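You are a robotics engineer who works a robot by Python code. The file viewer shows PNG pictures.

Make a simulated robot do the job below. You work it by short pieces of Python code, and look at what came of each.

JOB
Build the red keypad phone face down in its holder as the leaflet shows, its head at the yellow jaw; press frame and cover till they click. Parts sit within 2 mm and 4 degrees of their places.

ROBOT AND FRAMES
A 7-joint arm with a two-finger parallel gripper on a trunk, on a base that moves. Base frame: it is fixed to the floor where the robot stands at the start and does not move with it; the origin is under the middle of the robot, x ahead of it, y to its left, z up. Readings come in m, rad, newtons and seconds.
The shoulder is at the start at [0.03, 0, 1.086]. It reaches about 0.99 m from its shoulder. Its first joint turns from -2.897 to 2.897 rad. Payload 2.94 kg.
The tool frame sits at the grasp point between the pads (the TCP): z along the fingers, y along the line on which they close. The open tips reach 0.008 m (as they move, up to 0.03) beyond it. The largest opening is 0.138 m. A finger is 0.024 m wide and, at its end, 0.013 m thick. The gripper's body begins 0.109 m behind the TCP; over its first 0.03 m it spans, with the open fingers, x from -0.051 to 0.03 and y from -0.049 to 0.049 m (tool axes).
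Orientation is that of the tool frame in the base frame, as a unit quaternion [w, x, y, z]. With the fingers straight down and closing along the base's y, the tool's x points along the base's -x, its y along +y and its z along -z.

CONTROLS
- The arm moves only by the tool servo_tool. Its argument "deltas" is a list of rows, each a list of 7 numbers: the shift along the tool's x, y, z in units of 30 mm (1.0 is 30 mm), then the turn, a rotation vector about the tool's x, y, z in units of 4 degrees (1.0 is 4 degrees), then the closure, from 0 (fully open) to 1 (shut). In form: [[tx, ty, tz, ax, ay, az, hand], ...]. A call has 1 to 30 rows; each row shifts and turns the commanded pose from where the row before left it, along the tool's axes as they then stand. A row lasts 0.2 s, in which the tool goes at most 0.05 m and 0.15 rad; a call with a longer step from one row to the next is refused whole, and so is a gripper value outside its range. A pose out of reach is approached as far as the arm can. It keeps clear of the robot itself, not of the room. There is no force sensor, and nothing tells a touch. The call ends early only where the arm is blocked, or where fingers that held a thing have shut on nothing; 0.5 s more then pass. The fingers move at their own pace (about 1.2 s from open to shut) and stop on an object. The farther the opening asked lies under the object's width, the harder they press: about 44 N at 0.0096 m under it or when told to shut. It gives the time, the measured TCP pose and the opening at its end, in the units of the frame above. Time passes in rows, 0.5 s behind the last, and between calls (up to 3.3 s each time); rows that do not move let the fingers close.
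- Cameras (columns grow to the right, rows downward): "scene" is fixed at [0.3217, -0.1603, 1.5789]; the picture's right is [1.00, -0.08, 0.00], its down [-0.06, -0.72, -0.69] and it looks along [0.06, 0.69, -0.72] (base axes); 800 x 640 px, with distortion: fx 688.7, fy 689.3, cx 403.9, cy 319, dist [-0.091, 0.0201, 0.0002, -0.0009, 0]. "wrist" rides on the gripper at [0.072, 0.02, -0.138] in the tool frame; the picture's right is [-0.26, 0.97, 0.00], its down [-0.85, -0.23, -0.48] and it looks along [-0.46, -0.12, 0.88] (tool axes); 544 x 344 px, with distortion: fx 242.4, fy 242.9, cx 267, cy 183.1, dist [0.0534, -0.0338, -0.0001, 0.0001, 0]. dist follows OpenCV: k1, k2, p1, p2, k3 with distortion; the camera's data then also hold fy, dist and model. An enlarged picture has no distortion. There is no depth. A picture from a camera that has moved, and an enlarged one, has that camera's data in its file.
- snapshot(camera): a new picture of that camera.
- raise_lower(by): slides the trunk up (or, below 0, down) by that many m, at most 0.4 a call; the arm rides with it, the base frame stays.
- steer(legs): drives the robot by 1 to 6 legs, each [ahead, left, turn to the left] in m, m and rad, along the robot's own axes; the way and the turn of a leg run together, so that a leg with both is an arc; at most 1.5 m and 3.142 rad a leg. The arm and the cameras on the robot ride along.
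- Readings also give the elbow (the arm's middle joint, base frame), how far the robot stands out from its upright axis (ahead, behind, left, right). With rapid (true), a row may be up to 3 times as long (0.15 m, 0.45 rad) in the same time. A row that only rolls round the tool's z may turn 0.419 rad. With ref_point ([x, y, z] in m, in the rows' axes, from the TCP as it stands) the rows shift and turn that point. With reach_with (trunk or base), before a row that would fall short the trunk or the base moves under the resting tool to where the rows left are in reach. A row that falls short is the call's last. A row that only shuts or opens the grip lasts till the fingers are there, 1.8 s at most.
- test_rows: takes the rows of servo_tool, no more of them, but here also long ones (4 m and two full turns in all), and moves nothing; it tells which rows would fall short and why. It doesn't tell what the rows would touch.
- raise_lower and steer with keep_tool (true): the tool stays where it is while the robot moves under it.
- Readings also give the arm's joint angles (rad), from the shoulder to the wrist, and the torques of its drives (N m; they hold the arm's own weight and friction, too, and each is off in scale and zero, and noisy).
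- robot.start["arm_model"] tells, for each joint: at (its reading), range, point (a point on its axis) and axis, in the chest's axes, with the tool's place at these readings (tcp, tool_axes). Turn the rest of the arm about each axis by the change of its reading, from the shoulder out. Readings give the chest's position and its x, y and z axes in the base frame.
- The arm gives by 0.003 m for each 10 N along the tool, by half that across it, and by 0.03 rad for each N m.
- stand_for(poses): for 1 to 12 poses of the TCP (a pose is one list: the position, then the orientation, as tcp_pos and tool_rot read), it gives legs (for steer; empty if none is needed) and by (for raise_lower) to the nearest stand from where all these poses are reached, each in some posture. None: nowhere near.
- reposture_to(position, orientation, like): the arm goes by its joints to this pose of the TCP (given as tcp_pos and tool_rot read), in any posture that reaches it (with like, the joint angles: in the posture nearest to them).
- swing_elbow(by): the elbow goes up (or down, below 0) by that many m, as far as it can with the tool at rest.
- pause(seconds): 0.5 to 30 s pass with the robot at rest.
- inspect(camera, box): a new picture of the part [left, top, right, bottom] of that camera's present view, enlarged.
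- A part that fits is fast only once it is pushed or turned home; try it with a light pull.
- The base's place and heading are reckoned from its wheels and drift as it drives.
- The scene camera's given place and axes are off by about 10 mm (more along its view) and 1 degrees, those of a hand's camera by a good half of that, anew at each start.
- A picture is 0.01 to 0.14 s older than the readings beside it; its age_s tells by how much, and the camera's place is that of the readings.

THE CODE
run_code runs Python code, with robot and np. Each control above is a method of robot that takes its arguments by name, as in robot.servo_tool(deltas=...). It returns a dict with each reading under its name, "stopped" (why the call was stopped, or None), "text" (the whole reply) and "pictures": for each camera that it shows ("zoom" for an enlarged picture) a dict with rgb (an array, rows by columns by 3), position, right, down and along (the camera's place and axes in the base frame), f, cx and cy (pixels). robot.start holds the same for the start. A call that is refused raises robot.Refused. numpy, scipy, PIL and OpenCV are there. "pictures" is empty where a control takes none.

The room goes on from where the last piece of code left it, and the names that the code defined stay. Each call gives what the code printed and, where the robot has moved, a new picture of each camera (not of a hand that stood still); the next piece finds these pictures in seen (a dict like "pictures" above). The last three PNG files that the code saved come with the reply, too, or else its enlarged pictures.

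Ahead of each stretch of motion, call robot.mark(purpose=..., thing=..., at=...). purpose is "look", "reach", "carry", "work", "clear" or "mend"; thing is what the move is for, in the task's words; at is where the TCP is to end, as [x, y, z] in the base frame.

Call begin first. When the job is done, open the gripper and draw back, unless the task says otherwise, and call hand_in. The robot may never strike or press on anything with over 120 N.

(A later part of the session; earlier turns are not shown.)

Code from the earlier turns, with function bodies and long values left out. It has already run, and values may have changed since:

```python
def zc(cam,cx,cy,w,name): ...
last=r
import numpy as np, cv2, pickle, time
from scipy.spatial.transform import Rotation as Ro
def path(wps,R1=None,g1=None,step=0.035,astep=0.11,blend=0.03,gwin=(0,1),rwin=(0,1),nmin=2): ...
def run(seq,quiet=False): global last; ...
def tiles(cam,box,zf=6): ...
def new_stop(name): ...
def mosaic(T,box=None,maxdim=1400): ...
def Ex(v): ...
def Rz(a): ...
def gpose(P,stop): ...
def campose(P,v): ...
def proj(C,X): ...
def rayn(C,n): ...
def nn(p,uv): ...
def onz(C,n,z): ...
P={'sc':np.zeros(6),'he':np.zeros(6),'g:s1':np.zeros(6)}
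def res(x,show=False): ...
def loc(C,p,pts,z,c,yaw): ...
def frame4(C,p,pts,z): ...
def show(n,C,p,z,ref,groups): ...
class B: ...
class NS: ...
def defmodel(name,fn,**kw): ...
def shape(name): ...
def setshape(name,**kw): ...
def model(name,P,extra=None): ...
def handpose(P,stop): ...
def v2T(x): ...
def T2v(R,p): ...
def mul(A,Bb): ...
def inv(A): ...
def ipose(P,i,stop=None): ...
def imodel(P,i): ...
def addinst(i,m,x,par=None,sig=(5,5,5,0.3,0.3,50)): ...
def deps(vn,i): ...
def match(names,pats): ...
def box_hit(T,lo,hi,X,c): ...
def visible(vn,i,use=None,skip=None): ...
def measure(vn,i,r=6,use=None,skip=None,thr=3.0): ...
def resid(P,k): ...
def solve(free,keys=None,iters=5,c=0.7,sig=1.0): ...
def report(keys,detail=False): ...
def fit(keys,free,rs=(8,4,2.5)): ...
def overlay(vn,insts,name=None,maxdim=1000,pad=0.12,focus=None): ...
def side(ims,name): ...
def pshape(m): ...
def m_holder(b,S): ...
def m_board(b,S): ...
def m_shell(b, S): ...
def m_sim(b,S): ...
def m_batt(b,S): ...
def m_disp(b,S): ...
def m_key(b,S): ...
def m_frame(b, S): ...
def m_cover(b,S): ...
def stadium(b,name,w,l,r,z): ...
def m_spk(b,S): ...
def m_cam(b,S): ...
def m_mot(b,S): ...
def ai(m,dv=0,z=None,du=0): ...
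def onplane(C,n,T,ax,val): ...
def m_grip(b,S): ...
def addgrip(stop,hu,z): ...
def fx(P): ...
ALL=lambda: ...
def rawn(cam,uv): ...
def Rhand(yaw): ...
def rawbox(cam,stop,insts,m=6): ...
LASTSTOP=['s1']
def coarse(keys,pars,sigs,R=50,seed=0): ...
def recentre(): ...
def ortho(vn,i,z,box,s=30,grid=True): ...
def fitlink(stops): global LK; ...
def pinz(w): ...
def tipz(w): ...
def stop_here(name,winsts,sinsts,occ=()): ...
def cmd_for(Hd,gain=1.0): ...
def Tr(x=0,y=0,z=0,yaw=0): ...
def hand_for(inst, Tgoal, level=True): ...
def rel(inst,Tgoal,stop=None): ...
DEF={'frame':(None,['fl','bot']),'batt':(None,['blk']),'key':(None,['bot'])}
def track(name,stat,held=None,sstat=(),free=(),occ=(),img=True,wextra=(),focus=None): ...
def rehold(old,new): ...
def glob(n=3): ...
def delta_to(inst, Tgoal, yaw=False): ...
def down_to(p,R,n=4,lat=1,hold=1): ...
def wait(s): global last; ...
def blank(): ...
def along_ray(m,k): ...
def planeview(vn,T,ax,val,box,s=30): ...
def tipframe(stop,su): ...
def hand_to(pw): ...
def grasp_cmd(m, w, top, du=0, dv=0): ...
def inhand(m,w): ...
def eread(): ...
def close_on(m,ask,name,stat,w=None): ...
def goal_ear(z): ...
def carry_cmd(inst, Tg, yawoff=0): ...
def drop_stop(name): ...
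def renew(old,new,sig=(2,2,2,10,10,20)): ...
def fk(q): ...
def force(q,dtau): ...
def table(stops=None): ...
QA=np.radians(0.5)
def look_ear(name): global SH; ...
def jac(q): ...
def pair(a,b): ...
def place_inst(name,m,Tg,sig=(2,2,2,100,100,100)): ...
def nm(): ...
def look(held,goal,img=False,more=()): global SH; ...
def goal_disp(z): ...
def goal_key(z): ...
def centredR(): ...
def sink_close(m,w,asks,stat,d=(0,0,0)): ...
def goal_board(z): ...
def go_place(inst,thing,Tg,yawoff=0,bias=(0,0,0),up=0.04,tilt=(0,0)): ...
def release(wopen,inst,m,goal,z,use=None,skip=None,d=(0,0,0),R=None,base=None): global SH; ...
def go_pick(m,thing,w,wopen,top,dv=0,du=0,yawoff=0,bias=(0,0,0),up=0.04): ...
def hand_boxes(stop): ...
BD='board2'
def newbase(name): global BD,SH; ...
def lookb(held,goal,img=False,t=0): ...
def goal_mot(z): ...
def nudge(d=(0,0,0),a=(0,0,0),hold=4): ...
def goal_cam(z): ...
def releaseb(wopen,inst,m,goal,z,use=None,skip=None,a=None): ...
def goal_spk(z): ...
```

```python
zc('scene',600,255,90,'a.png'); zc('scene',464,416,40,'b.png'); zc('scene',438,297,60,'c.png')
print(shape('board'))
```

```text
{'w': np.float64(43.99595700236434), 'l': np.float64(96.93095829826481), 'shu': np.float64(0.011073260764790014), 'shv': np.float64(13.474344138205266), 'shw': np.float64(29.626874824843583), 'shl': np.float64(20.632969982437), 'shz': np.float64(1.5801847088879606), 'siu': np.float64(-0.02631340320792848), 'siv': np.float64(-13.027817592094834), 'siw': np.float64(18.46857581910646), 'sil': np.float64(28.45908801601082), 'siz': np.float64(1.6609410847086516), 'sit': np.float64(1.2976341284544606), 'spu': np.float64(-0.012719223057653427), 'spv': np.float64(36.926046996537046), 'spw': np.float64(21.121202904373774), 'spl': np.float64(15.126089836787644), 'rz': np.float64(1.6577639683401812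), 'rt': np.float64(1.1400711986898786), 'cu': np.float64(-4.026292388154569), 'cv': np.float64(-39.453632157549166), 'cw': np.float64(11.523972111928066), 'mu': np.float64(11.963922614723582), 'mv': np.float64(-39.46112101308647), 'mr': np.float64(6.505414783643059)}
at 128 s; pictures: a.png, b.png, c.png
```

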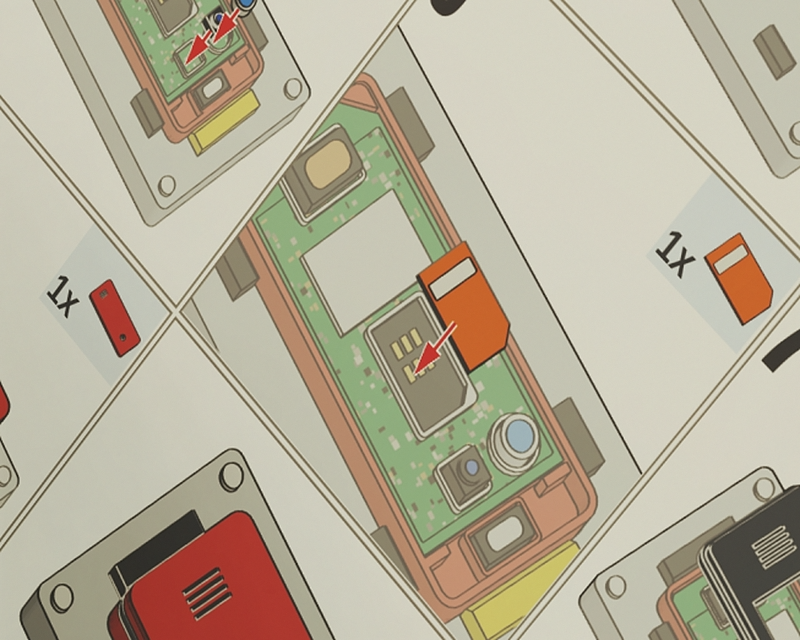

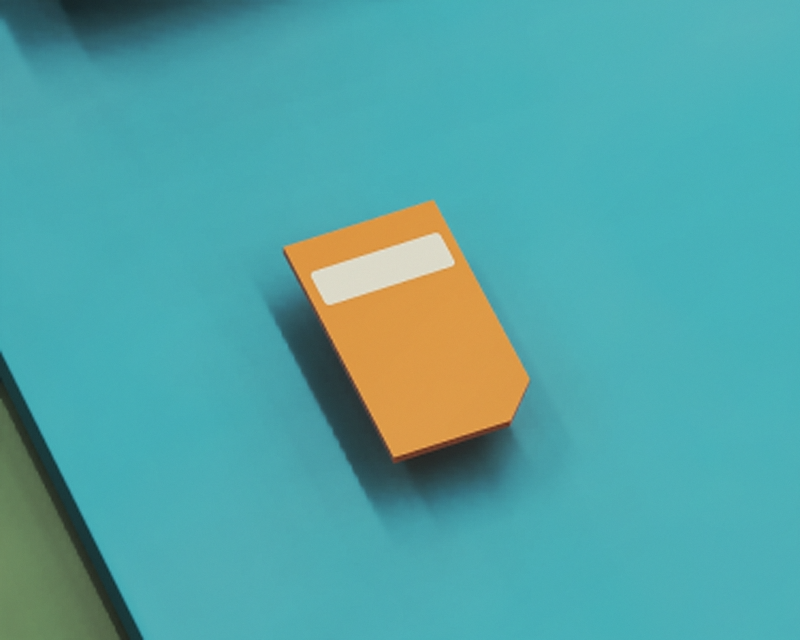

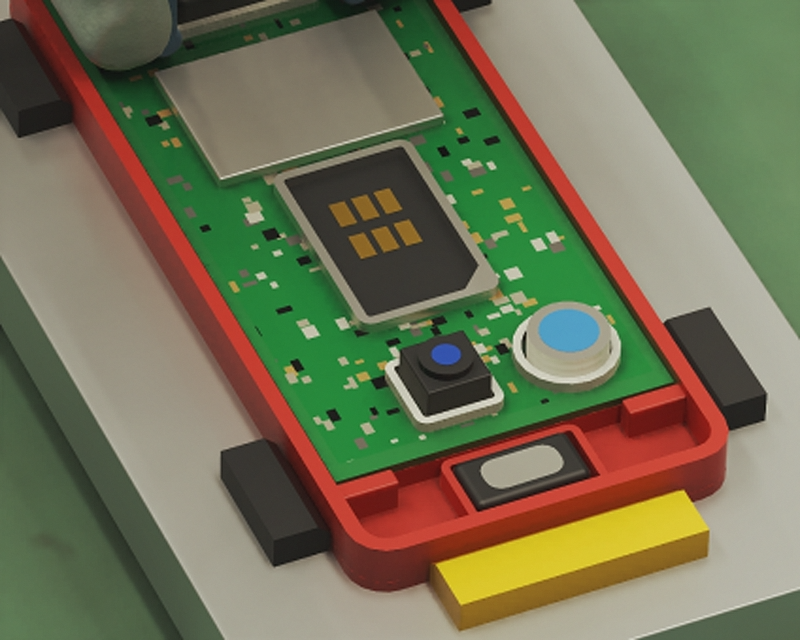

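```python
print([k for k in P if k.startswith('p:') and not any(k.startswith('p:'+a) for a in ['grip','shells','boards'])])
for k in P:
    if 'mat' in k: print(k,P[k])
table(['s%d'%i for i in range(36,58) if 'g:s%d'%i in P])
print(tipz(15.1),tipz(22),tipz(49),tipz(56),tipz(34),tipz(0))
```

```text
['p:holder', 'p:shell', 'p:frame', 'p:board', 'p:sim', 'p:batt', 'p:disp', 'p:key', 'p:cover', 'p:spk', 'p:ear', 'p:cam', 'p:mot', 'p:shell@h', 'p:shell@h2', 'p:shell@h3', 'p:shell@h4', 'p:ear@h', 'p:shell2', 'p:ear@h2', 'p:shell3', 'p:shell4', 'p:shell5', 'p:shell6', 'p:ear2', 'p:shell7', 'p:disp@h', 'p:disp@h2', 'p:disp2', 'p:key@h', 'p:key@h2', 'p:key2', 'p:board@h', 'p:board@h2', 'p:board2', 'p:mot@h', 'p:mot@h2', 'p:mot2', 'p:cam@h', 'p:cam@h2', 'p:cam2', 'p:spk@h', 'p:spk@h2', 'p:spk2']
 s36 cmd [493.19 446.51 838.42] [  2.1  -3.6 289.7] act [494.39 446.81 839.22] [  0.3  -3.8 290.8] | camrd [-9.3  4.2 -6.1] fk-vis [-0.3  -0.14 -1.21] [0.4 1.1 1.9] [0.0197, 0.266, 1.0857]
 s37 cmd [413.79 636.71 850.72] [ 18.    0.7 315.1] act [413.23 636.11 850.79] [ 16.7  -3.7 315.5] | camrd [-7.4  3.6 -7.6] fk-vis [ 0.49 -0.87 -1.1 ] [-1.1  0.3  0.3] [0.0197, 0.266, 1.0854]
 s38 cmd [414.89 636.71 850.72] [ 19.4   4.8 315.1] act [414.36 636.04 850.76] [ 20.4   4.3 315.5] | camrd [-8.8  2.9 -6.5] fk-vis [-0.12  0.07 -0.53] [ 0.8  0.8 -0.3] [0.0197, 0.266, 1.0854]
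 s39 cmd [414.69 636.71 850.72] [ 21.    4.6 314.5] act [414.47 636.52 849.81] [ 20.6   3.9 315.1] | camrd [-9.5  3.8 -5.9] fk-vis [ 0.81 -1.43 -1.72] [-1.4  2.  -2.6] [0.0197, 0.266, 1.0854]
 s40 cmd [476.76 229.88 839.88] [  0.5   0.7 290.8] act [476.11 230.3  840.1 ] [ -0.9   3.8 289.5] | camrd [-12.    3.   -5.7] fk-vis [-0.18 -1.32 -2.69] [-1.4  1.5  0.1] [0.0184, 0.2665, 1.0871]
 s41 cmd [477.76 230.88 839.88] [ -0.5   4.1 288.3] act [477.5  231.25 840.25] [ -1.2   3.1 290.1] | camrd [-10.    3.3  -6.5] fk-vis [ 0.14 -1.95 -1.82] [-1.8  0.8 -0.9] [0.0184, 0.2665, 1.0871]
 s42 cmd [437.69 603.45 849.67] [  0.5   0.7 313.9] act [436.77 603.2  849.42] [  4.3   0.6 314.7] | camrd [-9.1  3.1 -9.3] fk-vis [ 1.45  0.33 -0.54] [ 2.5 -1.7 -1.2] [0.0184, 0.2665, 1.087]
 s43 cmd [438.79 603.45 848.67] [ -9.9  15.3 313.4] act [437.96 603.38 848.4 ] [ -8.5  16.6 314.8] | camrd [-10.1   2.1  -7. ] fk-vis [ 0.13 -0.94 -1.09] [-0.9 -0.5  0.1] [0.0184, 0.2665, 1.087]
 s44 cmd [438.79 603.45 848.67] [ -9.9  15.3 313.4] act [437.89 603.32 848.45] [ -8.   15.1 314.4] | camrd [-10.9   3.3  -6.7] fk-vis [ 0.2  -0.88 -1.14] [-1.8  0.8  0.5] [0.0184, 0.2665, 1.087]
 s45 cmd [463.59 278.13 840.81] [  0.5   0.7 287.9] act [464.75 278.81 841.47] [ -1.9  -0.6 290.1] | camrd [-10.1   2.4  -6. ] fk-vis [-0.28 -0.76 -1.63] [-0.4  2.  -0.4] [0.0184, 0.2665, 1.0868]
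 s46 cmd [461.59 278.13 839.81] [ -1.4   0.1 288.9] act [462.62 278.98 840.47] [ -1.9  -1.3 290.2] | camrd [-10.5   1.8  -7.6] fk-vis [ 1.   -1.03 -1.33] [-1.2 -0.6  1.2] [0.0184, 0.2665, 1.0868]
 s47 cmd [422.5  598.28 851.61] [  0.5   0.7 313.7] act [422.62 599.5  852.31] [  1.1  -4.5 313.4] | camrd [-7.8  4.7 -9.5] fk-vis [-0.48 -0.63 -1.46] [-2.3  2.7  1.9] [0.0193, 0.2662, 1.0866]
 s48 cmd [421.5  596.28 849.61] [  2.2 -30.5 312.3] act [421.09 596.91 849.57] [ -0.9 -31.4 313.4] | camrd [-8.8  2.6 -8.7] fk-vis [ 1.   -0.87 -0.67] [-0.9 -0.6 -0.9] [0.0193, 0.2662, 1.0866]
 s49 cmd [422.5  597.28 850.61] [ -3.3 -11.4 312.2] act [422.43 597.92 850.61] [ -2.1 -12.3 313.6] | camrd [-9.   2.7 -7.6] fk-vis [ 0.41  0.32 -0.69] [ 1.  -0.3  0.7] [0.0193, 0.2662, 1.0866]
 s50 cmd [422.5  597.28 850.61] [  1.1  -3.3 312.4] act [422.62 596.87 850.64] [  1.1  -3.8 314. ] | camrd [-7.5  0.4 -6.9] fk-vis [ 0.99 -0.19 -0.8 ] [ 0.3 -1.5 -0.1] [0.0193, 0.2662, 1.0866]
 s51 cmd [448.27 325.87 841.75] [  0.5   0.7 290.1] act [447.94 326.83 842.51] [  0.7  -3.  287.9] | camrd [-9.8  2.9 -7. ] fk-vis [ 0.54 -0.89 -1.  ] [-1.6 -0.1 -0.4] [0.0193, 0.2662, 1.0867]
 s52 cmd [448.27 325.87 841.75] [  1.2  -2.3 287.1] act [448.89 326.67 842.45] [  1.4  -3.5 287.6] | camrd [-10.    2.3  -7.4] fk-vis [ 0.57 -1.36 -0.94] [-3.1  0.2  1.4] [0.0193, 0.2662, 1.0867]
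 s53 cmd [402.93 671.14 852.14] [  0.5   0.7 315.4] act [403.06 670.33 852.67] [  5.3  -4.3 313.5] | camrd [-9.7  2.9 -7.7] fk-vis [ 1.04 -0.55 -0.34] [-0.6 -0.5 -0.8] [0.0183, 0.2654, 1.086]
 s54 cmd [402.93 671.14 851.14] [ 19.2  -8.  312.4] act [403.34 670.7  851.52] [ 21.1 -10.8 313.6] | camrd [-7.4  1.7 -8. ] fk-vis [1.31 0.17 0.55] [ 0.7 -2.9 -0.2] [0.0183, 0.2654, 1.086]
 s55 cmd [402.93 671.14 851.14] [  2.1  14.5 312.2] act [403.4  670.75 851.65] [  3.5  15.  313.7] | camrd [-9.9  3.5 -7. ] fk-vis [ 0.48 -1.34 -0.88] [-1.6  0.6 -1.8] [0.0183, 0.2654, 1.086]
 s56 cmd [402.93 671.14 849.14] [  1.4   7.4 312.5] act [403.27 670.77 849.63] [ -0.    6.9 313.4] | camrd [-8.2  3.7 -7.3] fk-vis [ 1.2  -0.43  0.32] [ 1.1 -0.2 -1.5] [0.0183, 0.2654, 1.086]
 s57 cmd [402.93 671.14 849.14] [  1.4   7.4 312.5] act [403.3  670.78 849.72] [  0.8   7.2 313.5] | camrd [-8.9  3.2 -7.4] fk-vis [ 1.17 -0.45  0.23] [ 0.4 -0.7 -1.6] [0.0183, 0.2654, 1.086]
32.7145833825819 33.3167277588758 33.849345520635616 33.51925520402787 33.907656606305345 30.69463273367662
at 128 s; pictures: none, as the robot has not moved
```

```python
go_pick('sim','SIM card',15.1,21.5,0.9,bias=(0.3,0.7,0.6))
track(nm(),['sim','batt'],None,img=True,focus=['sim']);print(inhand('sim',15.1))
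```

```text
20
t 131.8 stopped None cmd [432.7652 378.2286 837.6903] read-cmd mm [ 0.83 -0.43 -0.09] mrad [-1.9  0.4 -0.9] w 0.0216
 q [-0.103, 0.476, 0.208, 2.135, -0.18, 0.55, 1.726] tau [0.19, -13.75, 0.36, -6.45, -0.01, -0.11, -0.06] chest [0.0183, 0.2654, 1.0863]
('W_s58', 'sim') 56 / 56 med 0.12 inl 1.00 {}
('W_s58', 'batt') 104 / 108 med 0.15 inl 0.82 {'blue.F': -1.7, 'blue.H': -0.8, 'out.H': -1.7}
('W_s58', 'grip@s58') 94 / 96 med 0.32 inl 0.95 {}
('S_s58', 'grip@s58') 96 / 96 med 0.16 inl 0.99 {}
hand err [ 0.4779  0.0627 -0.2983 -2.7694  1.5951 -1.3938] sd [0.03 0.02 0.05 0.71 0.8  0.33] 
grip [24.4876  2.7627 -0.0012 -0.0126  1.0043 39.9027] w 21.875126688476087
Traceback (most recent call last):
  File "code95", line 2, in <module>
    track(nm(),['sim','batt'],None,img=True,focus=['sim']);print(inhand('sim',15.1))
    ~~~~~^^^^^^^^^^^^^^^^^^^^^^^^^^^^^^^^^^^^^^^^^^^^^^^^^
  File "code28", line 22, in track
    if img: side([overlay('W_'+name,list(stat)+hl+[g],maxdim=900,pad=.15,focus=focus or (hl+list(stat)[:1])),overlay('S_'+name,hl+list(sstat)+[g],maxdim=900,pad=.15,focus=focus)],'a.png')
                                                                                                             ~~~~~~~^^^^^^^^^^^^^^^^^^^^^^^^^^^^^^^^^^^^^^^^^^^^^^^^^^^^^^^^^^^^^
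ValueError: need at least one array to concatenate
at 132 s; pictures: scene, wrist, 1049_zoom.png, 1050_zoom.png, 1051_zoom.png
```

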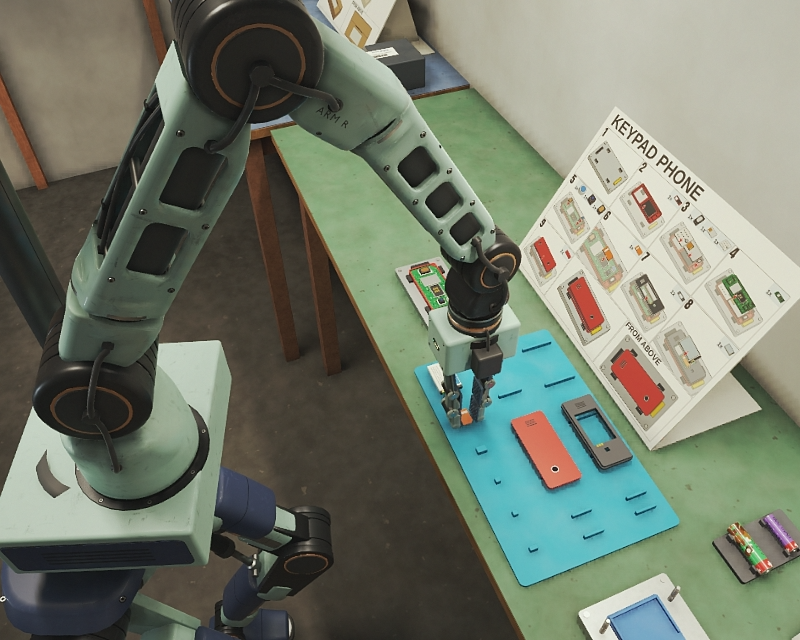

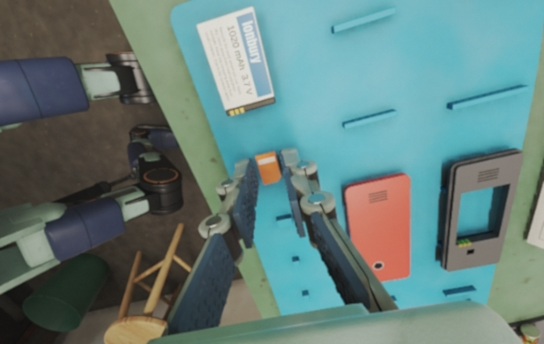

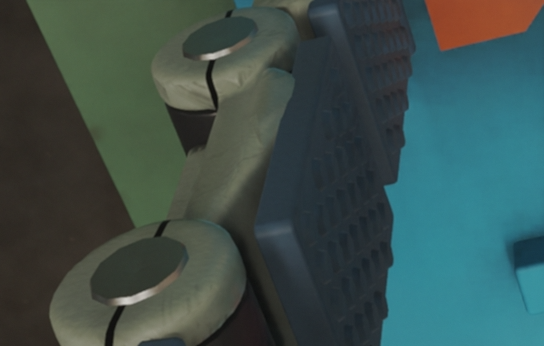

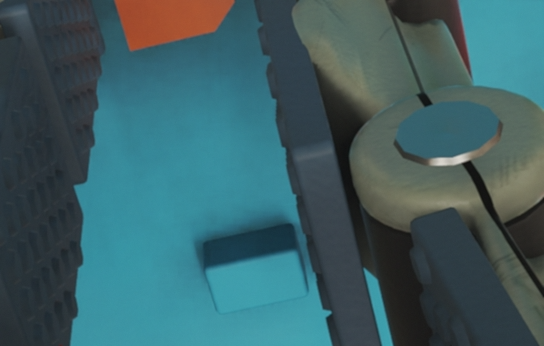

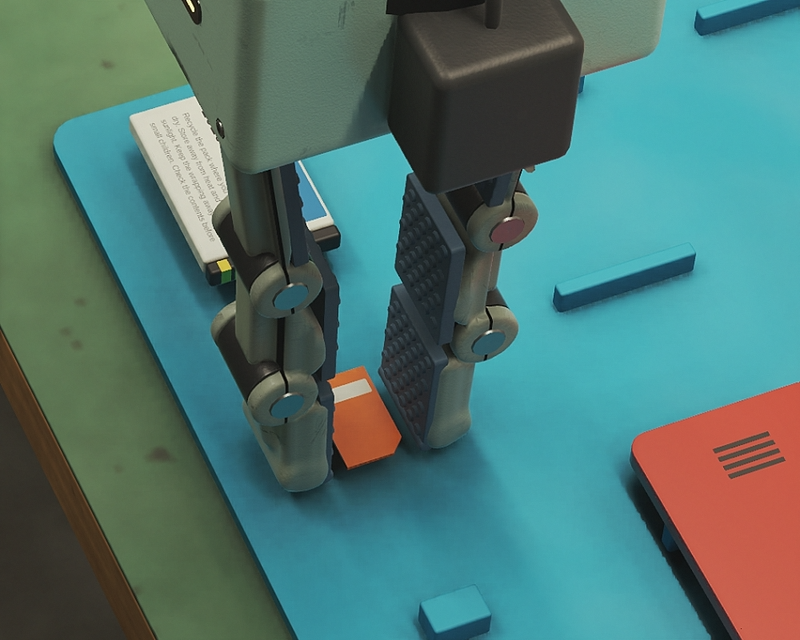

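```python
print(LASTSTOP,inhand('sim',15.1))
side([overlay('W_s58',['sim'],maxdim=800,pad=.15,focus=['sim']),overlay('W_s58',['batt'],maxdim=800,pad=.15,focus=['batt'])],'a.png')
```

```text
['s58'] [ 0.103   0.7136  1.7996  1.6888 -3.0016  2.5951]
at 132 s; pictures: a.png
```

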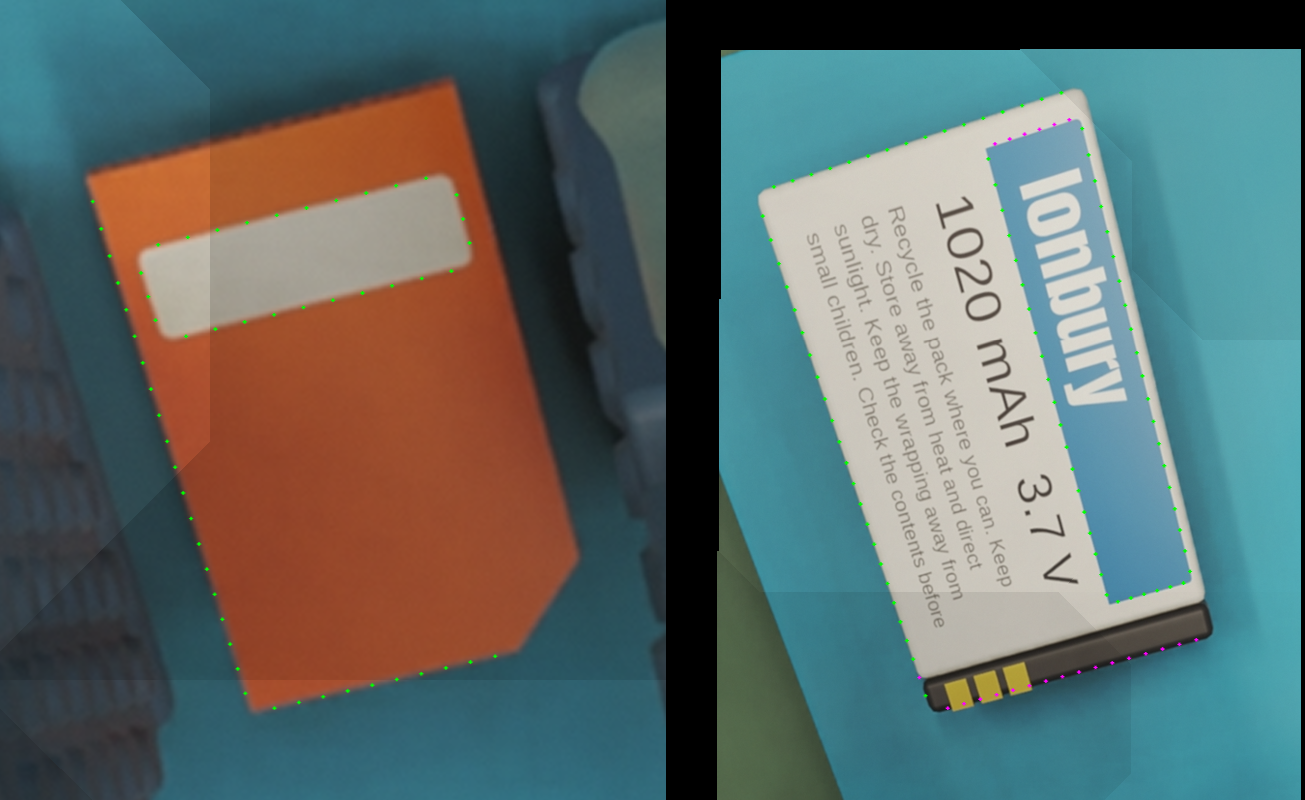

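```python
ks=sink_close('sim',15.1,[18.2,15.0,11.7],['batt'])
```

```text
t 132.9 stopped None cmd [432.7652 378.2286 837.6903] read-cmd mm [ 0.83 -0.43  0.01] mrad [ 0.6 -2.   1.7] w 0.0152
 q [-0.103, 0.476, 0.208, 2.135, -0.18, 0.55, 1.726] tau [0.25, -13.31, 0.23, -6.37, -0.02, -0.08, -0.05] chest [0.0183, 0.2654, 1.0863]
('W_s59', 'batt') 104 / 108 med 0.17 inl 0.88 {'blue.F': -1.3, 'out.H': -1.0}
('W_s59', 'sim@h') 35 / 35 med 0.23 inl 1.00 {}
('W_s59', 'grip@s59') 95 / 96 med 0.21 inl 0.97 {}
('S_s59', 'sim@h') 18 / 18 med 0.10 inl 1.00 {}
('S_s59', 'grip@s59') 96 / 96 med 0.21 inl 1.00 {}
hand err [ 0.4985  0.1801 -0.3733 -1.9071  0.0452  1.3698] sd [0.03 0.03 0.07 0.8  1.01 0.56] 
grip [21.0613  3.3573  0.0021  0.0128  0.9868 39.894 ] w 15.022622580007365
sim@h [  0.0297   0.7388 -30.9446   2.8667 -14.4391   0.8368] sd [ 0.08  0.04  0.09  6.49 18.24  7.88]
in hand [  0.0297   0.7388   1.77     2.8667 -14.4391   0.8368]
moved [ -0.0592   0.0916  -0.1052  -0.1292 -10.1751  -1.576 ]
at 133 s; pictures: scene, wrist, a.png
```

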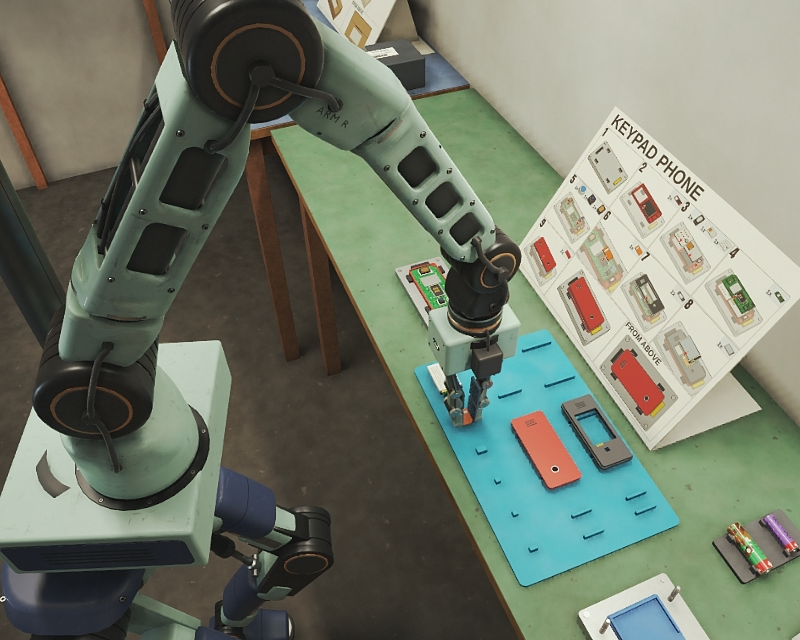

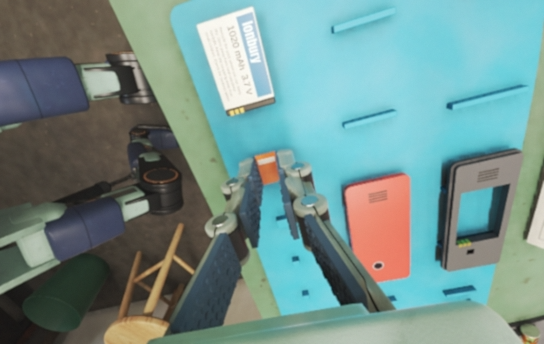

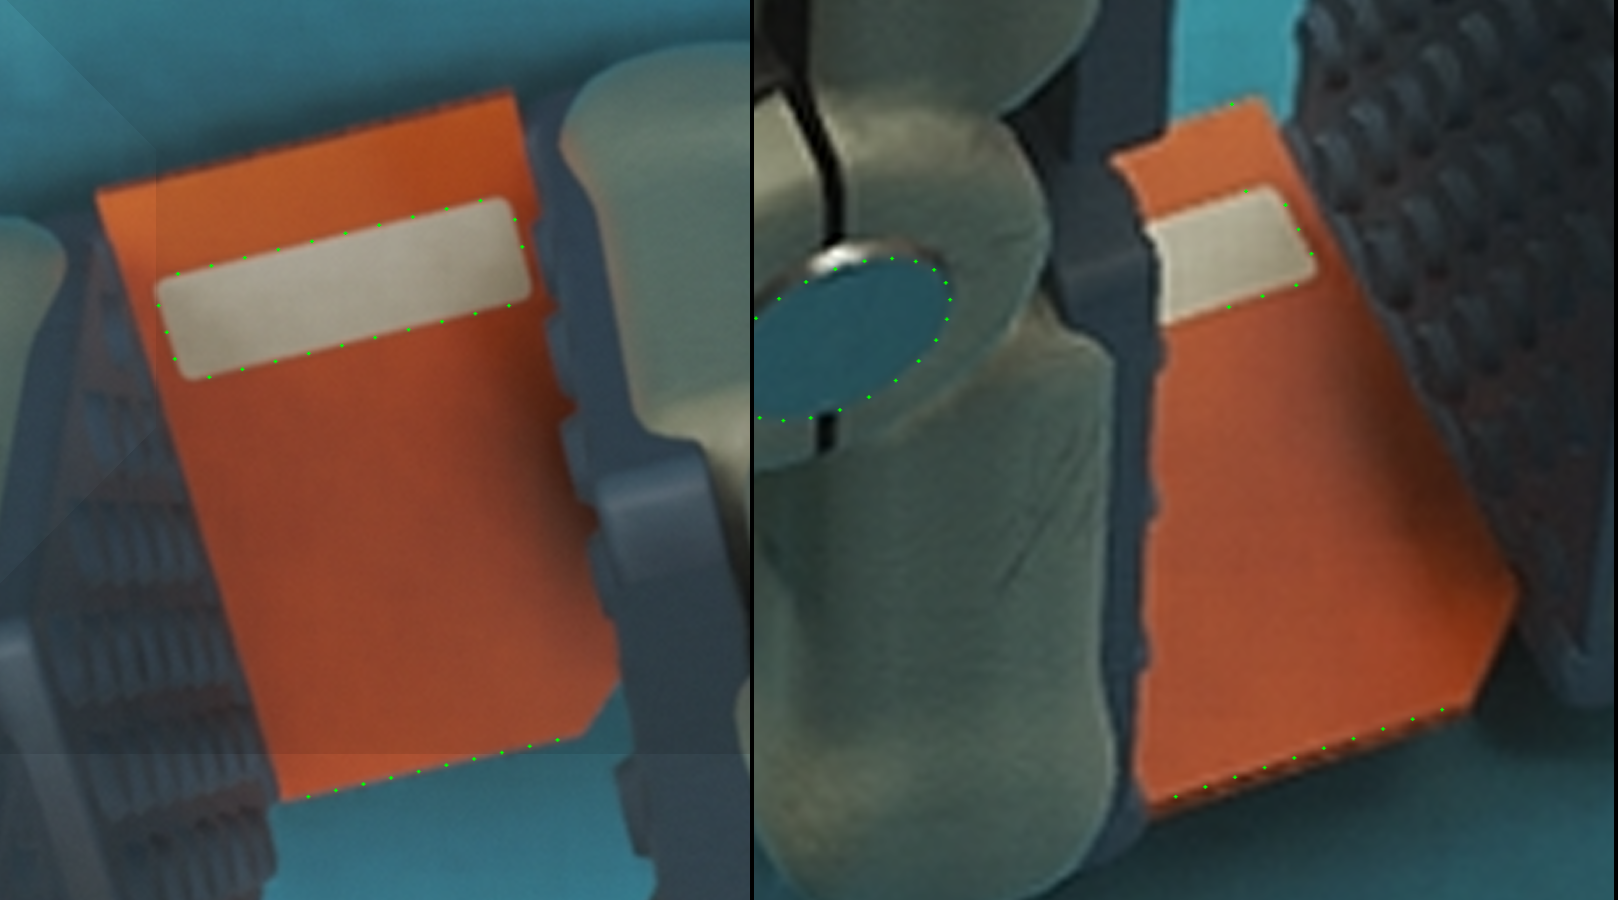

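```python
def goal_sim(z): return mul(ipose(P,BD),Tr(shape('board')['siu'],shape('board')['siv'],z))
go_place('sim@h','SIM card',goal_sim(6.9),bias=(0.1,-0.2,0.3))
addinst('sim@h2','sim',P['p:sim@h'],par='hand',sig=(.3,.3,.3,15,15,5))
lookb('sim@h2',goal_sim,t=0.9,img=True)
```

```text
21
t 137.6 stopped None cmd [418.4712 623.2301 849.943 ] read-cmd mm [ 0.73  0.37 -0.74] mrad [ 4.1 -1.5 -0.2] w 0.0152
 q [-0.565, 0.674, 0.267, 1.719, -0.236, 0.777, 2.203] tau [0.31, -17.65, 0.95, -7.57, -0.07, -0.18, -0.01] chest [0.0187, 0.2665, 1.0859]
('W_s60', 'boards60') 125 / 125 med 0.16 inl 1.00 {}
('W_s60', 'shells60') 112 / 113 med 0.25 inl 1.00 {}
('W_s60', 'holder') 185 / 185 med 0.13 inl 1.00 {}
('W_s60', 'sim@h2') 35 / 35 med 0.19 inl 1.00 {}
('W_s60', 'grip@s60') 93 / 96 med 0.22 inl 0.97 {}
('S_s60', 'sim@h2') 22 / 22 med 0.14 inl 1.00 {}
('S_s60', 'boards60') 67 / 67 med 0.07 inl 1.00 {}
('S_s60', 'shells60') 156 / 157 med 0.05 inl 1.00 {}
('S_s60', 'grip@s60') 94 / 96 med 0.12 inl 0.99 {}
hand err [ 0.7842 -0.5299 -0.27    2.1289  0.5296 -0.9518] sd [0.03 0.03 0.04 0.64 0.65 0.3 ] 
grip [21.0195  3.3419  0.007  -0.0049  0.987  39.9384] w 14.93908017617786
sim@h2 [  0.0093   0.6585 -31.1536  -1.0348 -12.2635   0.9709] sd [ 0.06  0.04  0.07  5.24 11.16  4.26]
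shells60 [415.9593 630.7959 813.6346   0.3577  -1.2278 316.3913] sd [0.02 0.03 0.04 0.68 0.93 0.61]
boards60 [414.3519 636.1558 812.4413   0.2858   1.0071 316.4807] sd [0.02 0.03 0.05 1.28 2.96 0.67]
board in shell [ 0.1386 -0.2065 -1.1955 -0.0718  2.2349  0.089 ]
REL [  0.4882  -0.5406   6.0843   1.4037 -12.7588  -2.4563] bottom [ 0.5  -0.54  5.18] tip0 over board 4.58
need (world) [-0.65  0.36]
 s60 cmd [418.47 623.23 849.94] [  0.5   0.7 314. ] act [419.26 622.7  849.67] [  2.7   0.5 313.1] | camrd [-7.9  0.6 -6. ] fk-vis [ 1.   -1.34 -0.25] [-0.6 -2.8 -0.5] [0.0187, 0.2665, 1.0859]
at 138 s; pictures: scene, wrist, a.png
```

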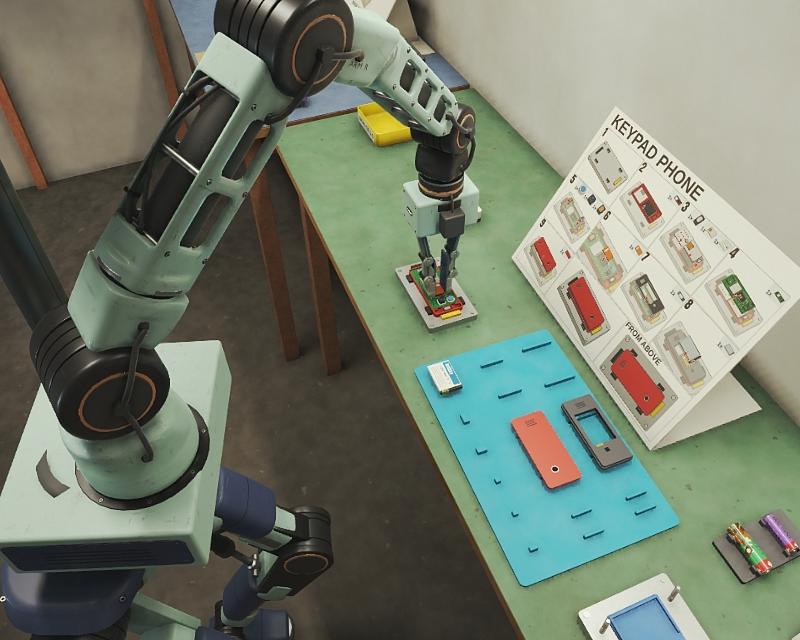

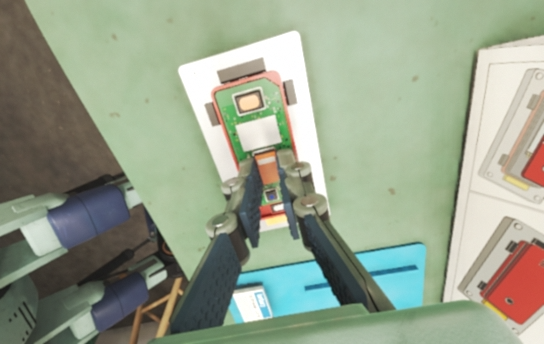

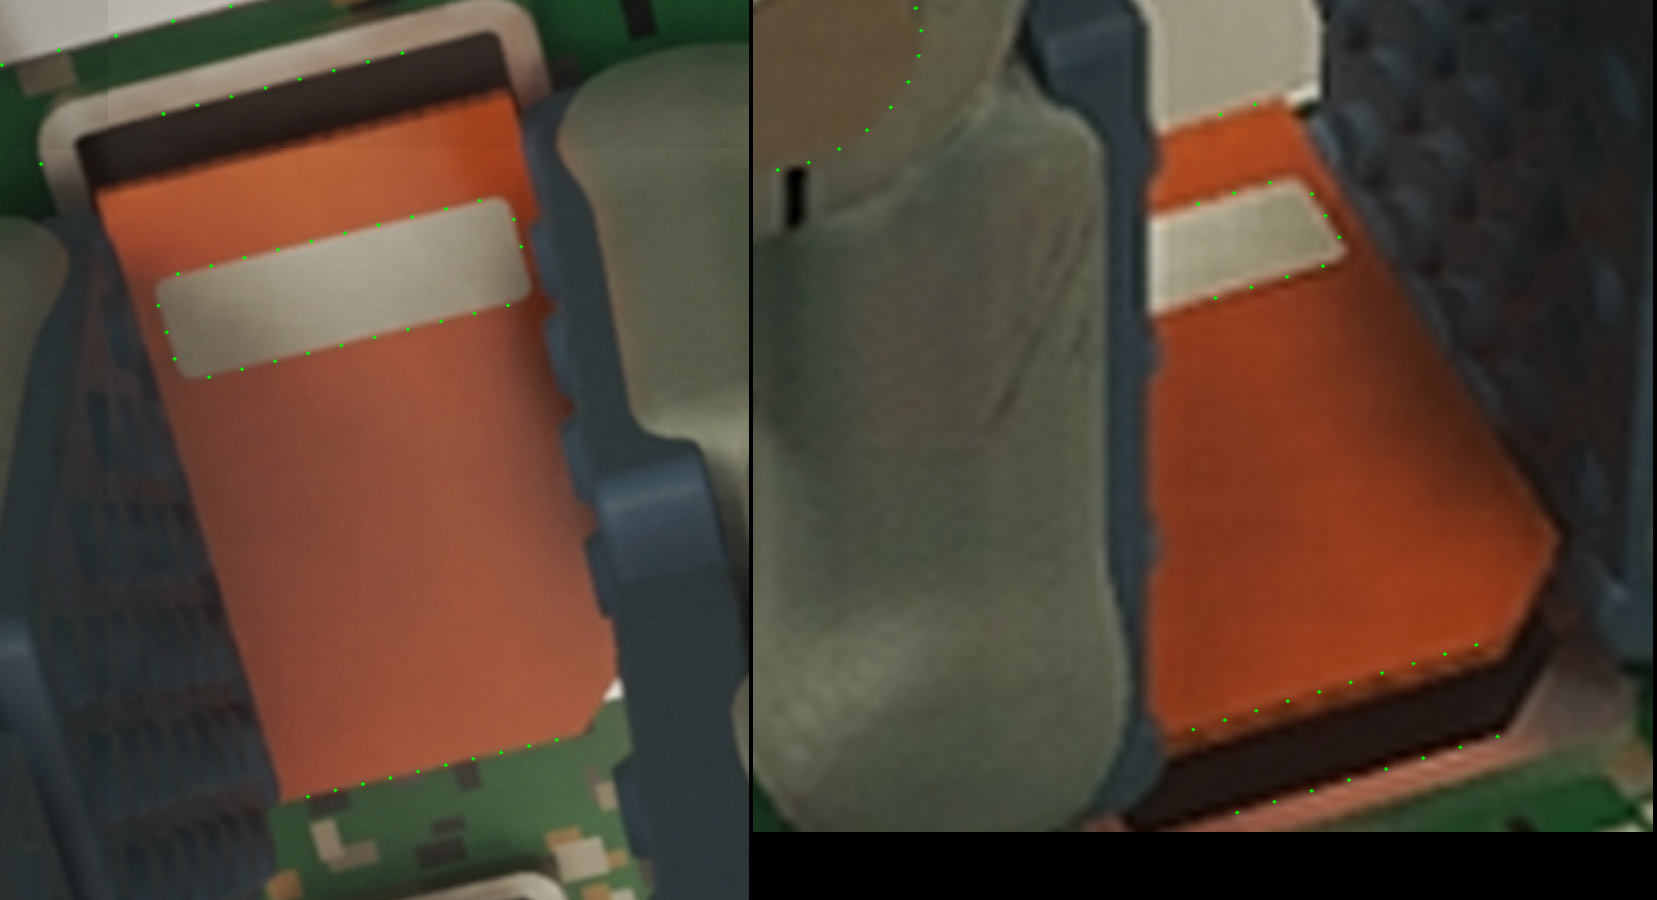

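```python
t0=np.array(last['joint torques'])
nudge((0,0,0),(1,2,0))
lookb('sim@h2',goal_sim,t=0.9)
```

```text
t 138.6 stopped None cmd [418.4712 623.2301 849.943 ] read-cmd mm [0.43 0.97 0.16] mrad [ 3.6 -5.8  1.9] w 0.0152
 q [-0.546, 0.677, 0.281, 1.716, -0.22, 0.782, 2.183] tau [0.15, -17.17, 1.15, -7.74, -0.02, -0.09, -0.04] chest [0.0189, 0.2666, 1.0859]
('W_s61', 'boards61') 130 / 130 med 0.16 inl 1.00 {}
('W_s61', 'shells61') 109 / 112 med 0.17 inl 1.00 {}
('W_s61', 'holder') 187 / 187 med 0.14 inl 1.00 {}
('W_s61', 'sim@h2') 35 / 35 med 0.18 inl 1.00 {}
('W_s61', 'grip@s61') 93 / 96 med 0.22 inl 0.98 {}
('S_s61', 'sim@h2') 20 / 21 med 0.18 inl 1.00 {}
('S_s61', 'boards61') 67 / 67 med 0.09 inl 0.99 {}
('S_s61', 'shells61') 157 / 158 med 0.04 inl 1.00 {}
('S_s61', 'grip@s61') 95 / 96 med 0.16 inl 0.99 {}
hand err [-0.0169 -0.767  -0.0745  1.5243 -3.9258  1.3597] sd [0.03 0.03 0.04 0.63 0.64 0.29] 
grip [20.9804  3.3131 -0.0026 -0.0123  0.9888 39.9495] w 14.860723159879925
sim@h2 [ -0.0028   0.6608 -31.1735  -0.7117 -12.1884   1.275 ] sd [0.05 0.03 0.05 4.   9.58 3.86]
shells61 [415.9243 630.7762 813.5886   0.0814  -1.3005 315.5847] sd [0.02 0.03 0.04 0.68 0.93 0.61]
boards61 [414.3354 636.1358 812.4076   0.4215   2.2374 315.9479] sd [0.02 0.03 0.06 1.31 2.96 0.65]
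board in shell [ 0.1516 -0.2121 -1.1816  0.3405  3.538   0.3629]
REL [-0.6609 -0.0489  6.3092 16.0412 -3.5328 -1.5051] bottom [-0.66 -0.03  5.41] tip0 over board 4.78
need (world) [0.6  0.24]
 s61 cmd [418.47 623.23 849.94] [ 16.9  15.1 311.9] act [418.45 622.46 849.87] [ 17.2  10.9 313.2] | camrd [-8.2  4.7 -6.4] fk-vis [ 0.68 -0.71 -0.23] [ 0.1  0.1 -0.8] [0.0189, 0.2666, 1.0859]
at 139 s; pictures: scene, wrist, a.png
```

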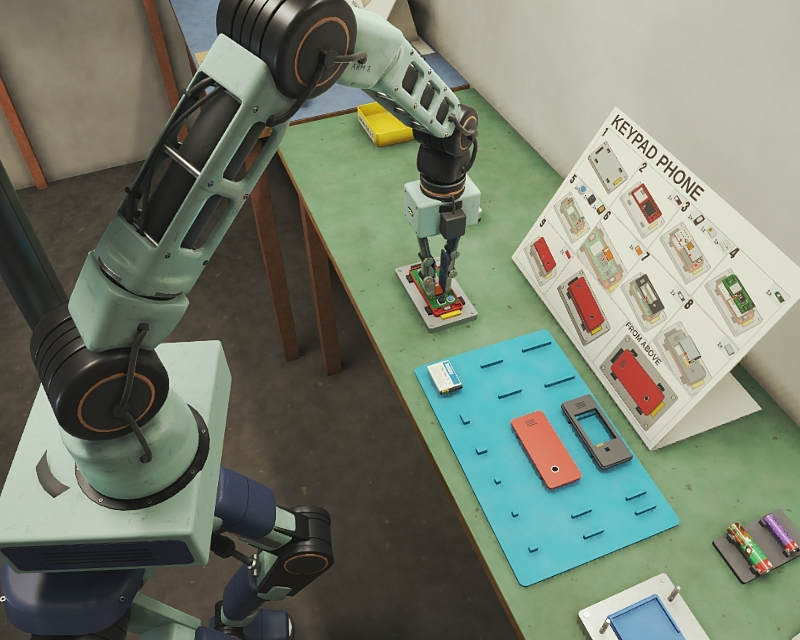

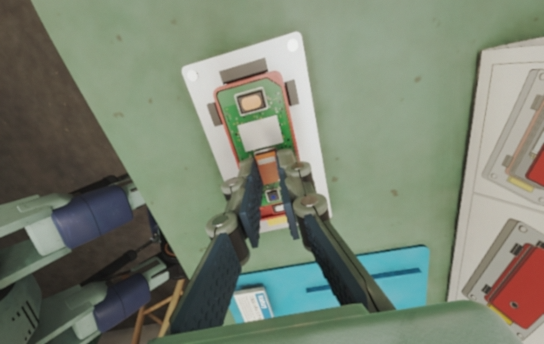

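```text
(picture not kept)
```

```python
t0=np.array(last['joint torques'])
nudge((0,1,-1),(-3,-2,0))
lookb('sim@h2',goal_sim,t=0.9)
print(force(last['joint angles'],np.array(last['joint torques'])-t0))
```

```text
t 139.7 stopped None cmd [418.4712 624.2301 848.943 ] read-cmd mm [ 1.43  0.37 -0.64] mrad [ 2.2 -3.7  1.9] w 0.0152
 q [-0.581, 0.681, 0.258, 1.709, -0.243, 0.787, 2.217] tau [0.31, -17.35, 1.04, -7.82, -0.02, -0.08, -0.05] chest [0.0189, 0.2666, 1.0859]
('W_s62', 'boards62') 125 / 125 med 0.14 inl 1.00 {}
('W_s62', 'shells62') 111 / 111 med 0.15 inl 1.00 {}
('W_s62', 'holder') 186 / 186 med 0.15 inl 1.00 {}
('W_s62', 'sim@h2') 34 / 35 med 0.24 inl 1.00 {}
('W_s62', 'grip@s62') 94 / 96 med 0.26 inl 0.98 {}
('S_s62', 'sim@h2') 21 / 22 med 0.17 inl 1.00 {}
('S_s62', 'boards62') 67 / 67 med 0.09 inl 1.00 {}
('S_s62', 'shells62') 157 / 158 med 0.04 inl 1.00 {}
('S_s62', 'grip@s62') 95 / 96 med 0.13 inl 0.98 {}
hand err [ 0.6968 -0.1606 -0.0031  1.9244 -3.0784  1.2381] sd [0.03 0.03 0.04 0.64 0.65 0.3 ] 
grip [21.0047  3.2932 -0.0116  0.003   0.9908 39.9447] w 14.909396025446632
sim@h2 [ -0.0047   0.6588 -31.1765  -0.7819 -11.5873   1.5135] sd [0.04 0.02 0.04 3.37 8.6  3.58]
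shells62 [415.9532 630.8254 813.6286   0.1709  -1.355  316.1442] sd [0.02 0.03 0.04 0.67 0.93 0.61]
boards62 [414.3501 636.1849 812.4455   0.6099   2.2482 316.1915] sd [0.02 0.03 0.05 1.28 2.95 0.67]
board in shell [ 0.1411 -0.2079 -1.1842  0.4391  3.6032  0.0468]
REL [  0.8345   0.3133   5.3219 -13.0489 -14.2101  -1.4572] bottom [0.85 0.3  4.42] tip0 over board 3.8
need (world) [-0.72 -0.55]
 s62 cmd [418.47 624.23 848.94] [-12.5   3.1 311.9] act [419.17 624.07 848.94] [-11.7  -0.4 313.2] | camrd [-6.9  3.4 -5.6] fk-vis [ 0.46 -0.56 -1.13] [ 1.2  0.1 -2.1] [0.0189, 0.2666, 1.0859]
[-0.067   0.0979 -0.321 ]
at 140 s; pictures: scene, wrist, a.png
```

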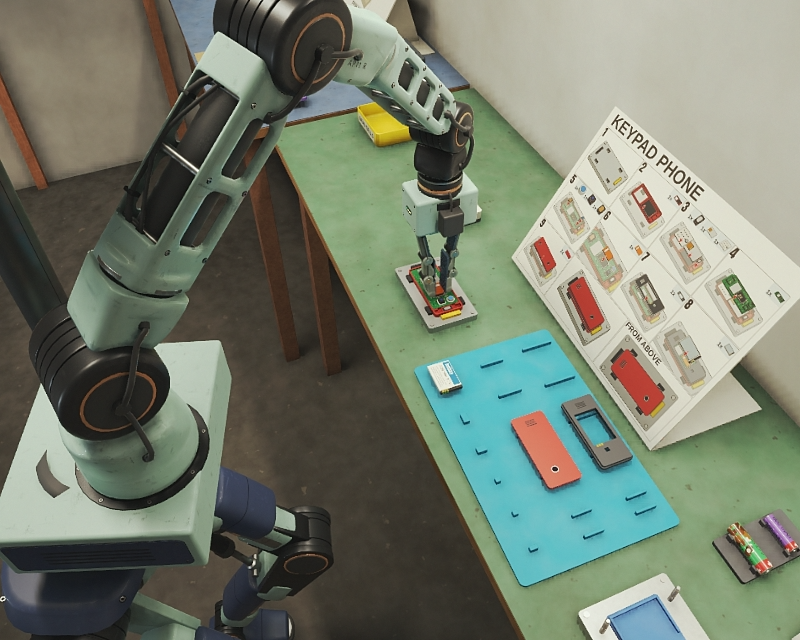

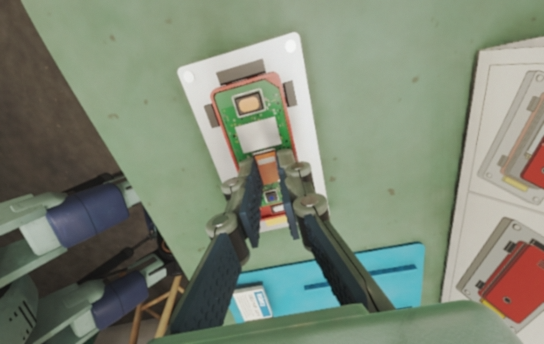

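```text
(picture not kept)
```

```python
names=[k[2:] for k in P if k.startswith('g:s')]
names=sorted(names,key=lambda s:int(''.join(c for c in s if c.isdigit()) or 0))
print(names)
prev=None
for n in names:
    R,p=handpose(P,n)
    if prev is not None and np.linalg.norm(p-prev[1])<6:
        print(n,'dp',(p-prev[1]).round(2),'dR world',(Ro.from_matrix(R@prev[0].T).as_rotvec()/QA).round(2),'err',P['g:'+prev[2]][:3].round(2),'->',P['g:'+n][:3].round(2))
    prev=(R,p,n)
```

```text
['s1', 's2', 's3', 's4', 's5', 's6', 's7', 's8', 's9', 's10', 's11', 's12', 's13', 's14', 's15', 's16', 's17', 's18', 's19', 's20', 's21', 's22', 's23', 's24', 's25', 's26', 's27', 's28', 's29', 's30', 's31', 's32', 's33', 's34', 's35', 's36', 's37', 's38', 's39', 's40', 's41', 's42', 's43', 's44', 's45', 's46', 's47', 's48', 's49', 's50', 's51', 's52', 's53', 's54', 's55', 's56', 's57', 's58', 's59', 's60', 's61', 's62']
s5 dp [-0.38  0.93 -5.02] dR world [-0.02  0.05  0.  ] err [-0.2  -0.23 -0.07] -> [0.01 0.16 1.07]
s6 dp [-0.01 -0.02 -0.48] dR world [ 0.05 -0.02  0.  ] err [0.01 0.16 1.07] -> [-0.01  0.14  0.59]
s9 dp [ 0.03  0.04 -2.23] dR world [ 0.03  0.07 -0.01] err [-0.36  0.84  0.9 ] -> [-0.4   1.29  0.24]
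s10 dp [-0.08  0.08 -0.19] dR world [-0.01  0.97  0.06] err [-0.4   1.29  0.24] -> [-0.48  1.37  0.04]
s12 dp [ 0.47 -0.03 -4.91] dR world [-0.27 -0.29  0.06] err [-0.26 -0.13  0.32] -> [0. 0. 0.]
s13 dp [0.44 0.28 0.53] dR world [-0.28  0.29 -0.02] err [0. 0. 0.] -> [0.44 0.28 0.53]
s14 dp [-0.02 -0.38 -0.07] dR world [ 0.28 -0.07  0.01] err [0.44 0.28 0.53] -> [0.94 0.14 0.54]
s15 dp [-0.02 -0.17 -0.02] dR world [-0.05 -0.02  0.  ] err [0.94 0.14 0.54] -> [ 0.91 -0.03  0.52]
s16 dp [-0.48 -0.42  0.21] dR world [-0.23  0.08 -0.03] err [ 0.91 -0.03  0.52] -> [ 0.43 -0.45 -0.07]
s17 dp [-0.71  1.07  0.07] dR world [ 0.29 -0.27  0.03] err [ 0.43 -0.45 -0.07] -> [0. 0. 0.]
s18 dp [-0.09  0.15 -0.05] dR world [-0.25  0.33 -0.04] err [0. 0. 0.] -> [-0.09  0.15 -0.05]
s19 dp [ 0.52 -0.21  0.31] dR world [-0.93  1.12  0.01] err [-0.09  0.15 -0.05] -> [-0.06 -0.06 -0.74]
s20 dp [-0.02 -0.02 -0.05] dR world [ 0.04 -0.11 -0.03] err [-0.06 -0.06 -0.74] -> [-0.08 -0.08 -0.79]
s21 dp [-0.12 -0.    0.03] dR world [-0.04 -0.99  0.01] err [-0.08 -0.08 -0.79] -> [-0.21 -0.08 -0.76]
s22 dp [-0.09  0.07  0.03] dR world [-0.15 -0.95  0.  ] err [-0.21 -0.08 -0.76] -> [-0.3  -0.01 -0.73]
s24 dp [-1.03  0.17 -1.06] dR world [ 0.17 -0.08 -0.07] err [0.43 0.73 1.03] -> [-0.2   1.02  0.81]
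s26 dp [-1.17 -0.95 -0.03] dR world [ 0.12 -0.18 -0.04] err [ 0.77  0.   -0.84] -> [ 0.4  -0.95 -0.87]
s27 dp [0.24 1.21 0.12] dR world [-1.64  0.18 -0.02] err [ 0.4  -0.95 -0.87] -> [ 0.64 -0.24 -0.75]
s28 dp [-0.06 -0.    0.  ] dR world [ 0.08 -0.11  0.01] err [ 0.64 -0.24 -0.75] -> [ 0.58 -0.24 -0.75]
s30 dp [0.01 0.03 0.11] dR world [-0.03  0.01  0.04] err [-0.46 -0.    0.08] -> [-0.45  0.03  0.19]
s32 dp [ 0.92  1.08 -0.  ] dR world [-1.09 -0.98  0.  ] err [-0.11 -1.07 -0.29] -> [ 0.81 -0.49 -0.29]
s33 dp [-1.01  0.09  0.02] dR world [-0.   -0.01 -0.01] err [ 0.81 -0.49 -0.29] -> [ 0.3  -0.4  -0.27]
s34 dp [-0.01  0.08  0.03] dR world [-0.93 -0.   -0.03] err [ 0.3  -0.4  -0.27] -> [ 0.29 -0.32 -0.24]
s36 dp [-0.94  0.23 -0.84] dR world [-0.09 -0.02  0.03] err [1.14 0.06 0.64] -> [1.2  0.29 0.8 ]
s38 dp [ 1.12 -0.07 -0.03] dR world [0.11 1.01 0.01] err [-0.56 -0.6   0.07] -> [-0.54 -0.67  0.04]
s39 dp [ 0.11  0.48 -0.96] dR world [ 0.04 -0.04 -0.04] err [-0.54 -0.67  0.04] -> [-0.23 -0.18 -0.92]
s41 dp [1.39 0.94 0.15] dR world [-0.01 -0.09  0.07] err [-0.65  0.42  0.22] -> [-0.26  0.37  0.37]
s43 dp [ 1.19  0.17 -1.02] dR world [-1.96  1.28  0.02] err [-0.92 -0.24 -0.25] -> [-0.84 -0.07 -0.27]
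s44 dp [-0.07 -0.06  0.05] dR world [ 0.11 -0.14 -0.05] err [-0.84 -0.07 -0.27] -> [-0.9  -0.13 -0.21]
s46 dp [-2.13  0.17 -1.  ] dR world [ 0.02 -0.07  0.01] err [1.16 0.67 0.66] -> [1.03 0.85 0.66]
s48 dp [-1.53 -2.59 -2.74] dR world [ 0.73 -2.99 -0.01] err [0.13 1.21 0.7 ] -> [-0.4   0.63 -0.04]
s49 dp [1.33 1.01 1.04] dR world [-0.81  2.04  0.02] err [-0.4   0.63 -0.04] -> [-0.07  0.64 -0.  ]
s50 dp [ 0.19 -1.06  0.04] dR world [0.05 1.04 0.04] err [-0.07  0.64 -0.  ] -> [ 0.12 -0.42  0.03]
s52 dp [ 0.95 -0.16 -0.07] dR world [ 0.1  -0.04 -0.04] err [-0.34  0.96  0.76] -> [0.61 0.8  0.69]
s54 dp [ 0.27  0.37 -1.15] dR world [ 1.96 -0.15  0.01] err [ 0.13 -0.81  0.53] -> [ 0.4  -0.44  0.39]
s55 dp [0.07 0.05 0.12] dR world [-2.84  2.2   0.04] err [ 0.4  -0.44  0.39] -> [ 0.47 -0.39  0.51]
s56 dp [-0.14  0.02 -2.02] dR world [-0.1  -1.01 -0.03] err [ 0.47 -0.39  0.51] -> [ 0.34 -0.37  0.49]
s57 dp [0.04 0.01 0.09] dR world [0.08 0.06 0.01] err [ 0.34 -0.37  0.49] -> [ 0.37 -0.35  0.58]
s59 dp [ 0.02  0.12 -0.08] dR world [-0.18  0.1   0.02] err [ 0.48  0.06 -0.3 ] -> [ 0.5   0.18 -0.37]
s61 dp [-0.8  -0.24  0.2 ] dR world [1.21 1.64 0.02] err [ 0.78 -0.53 -0.27] -> [-0.02 -0.77 -0.07]
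s62 dp [ 0.71  1.61 -0.93] dR world [-2.74 -2.25 -0.  ] err [-0.02 -0.77 -0.07] -> [ 0.7  -0.16 -0.  ]
at 140 s; pictures: none, as the robot has not moved
```

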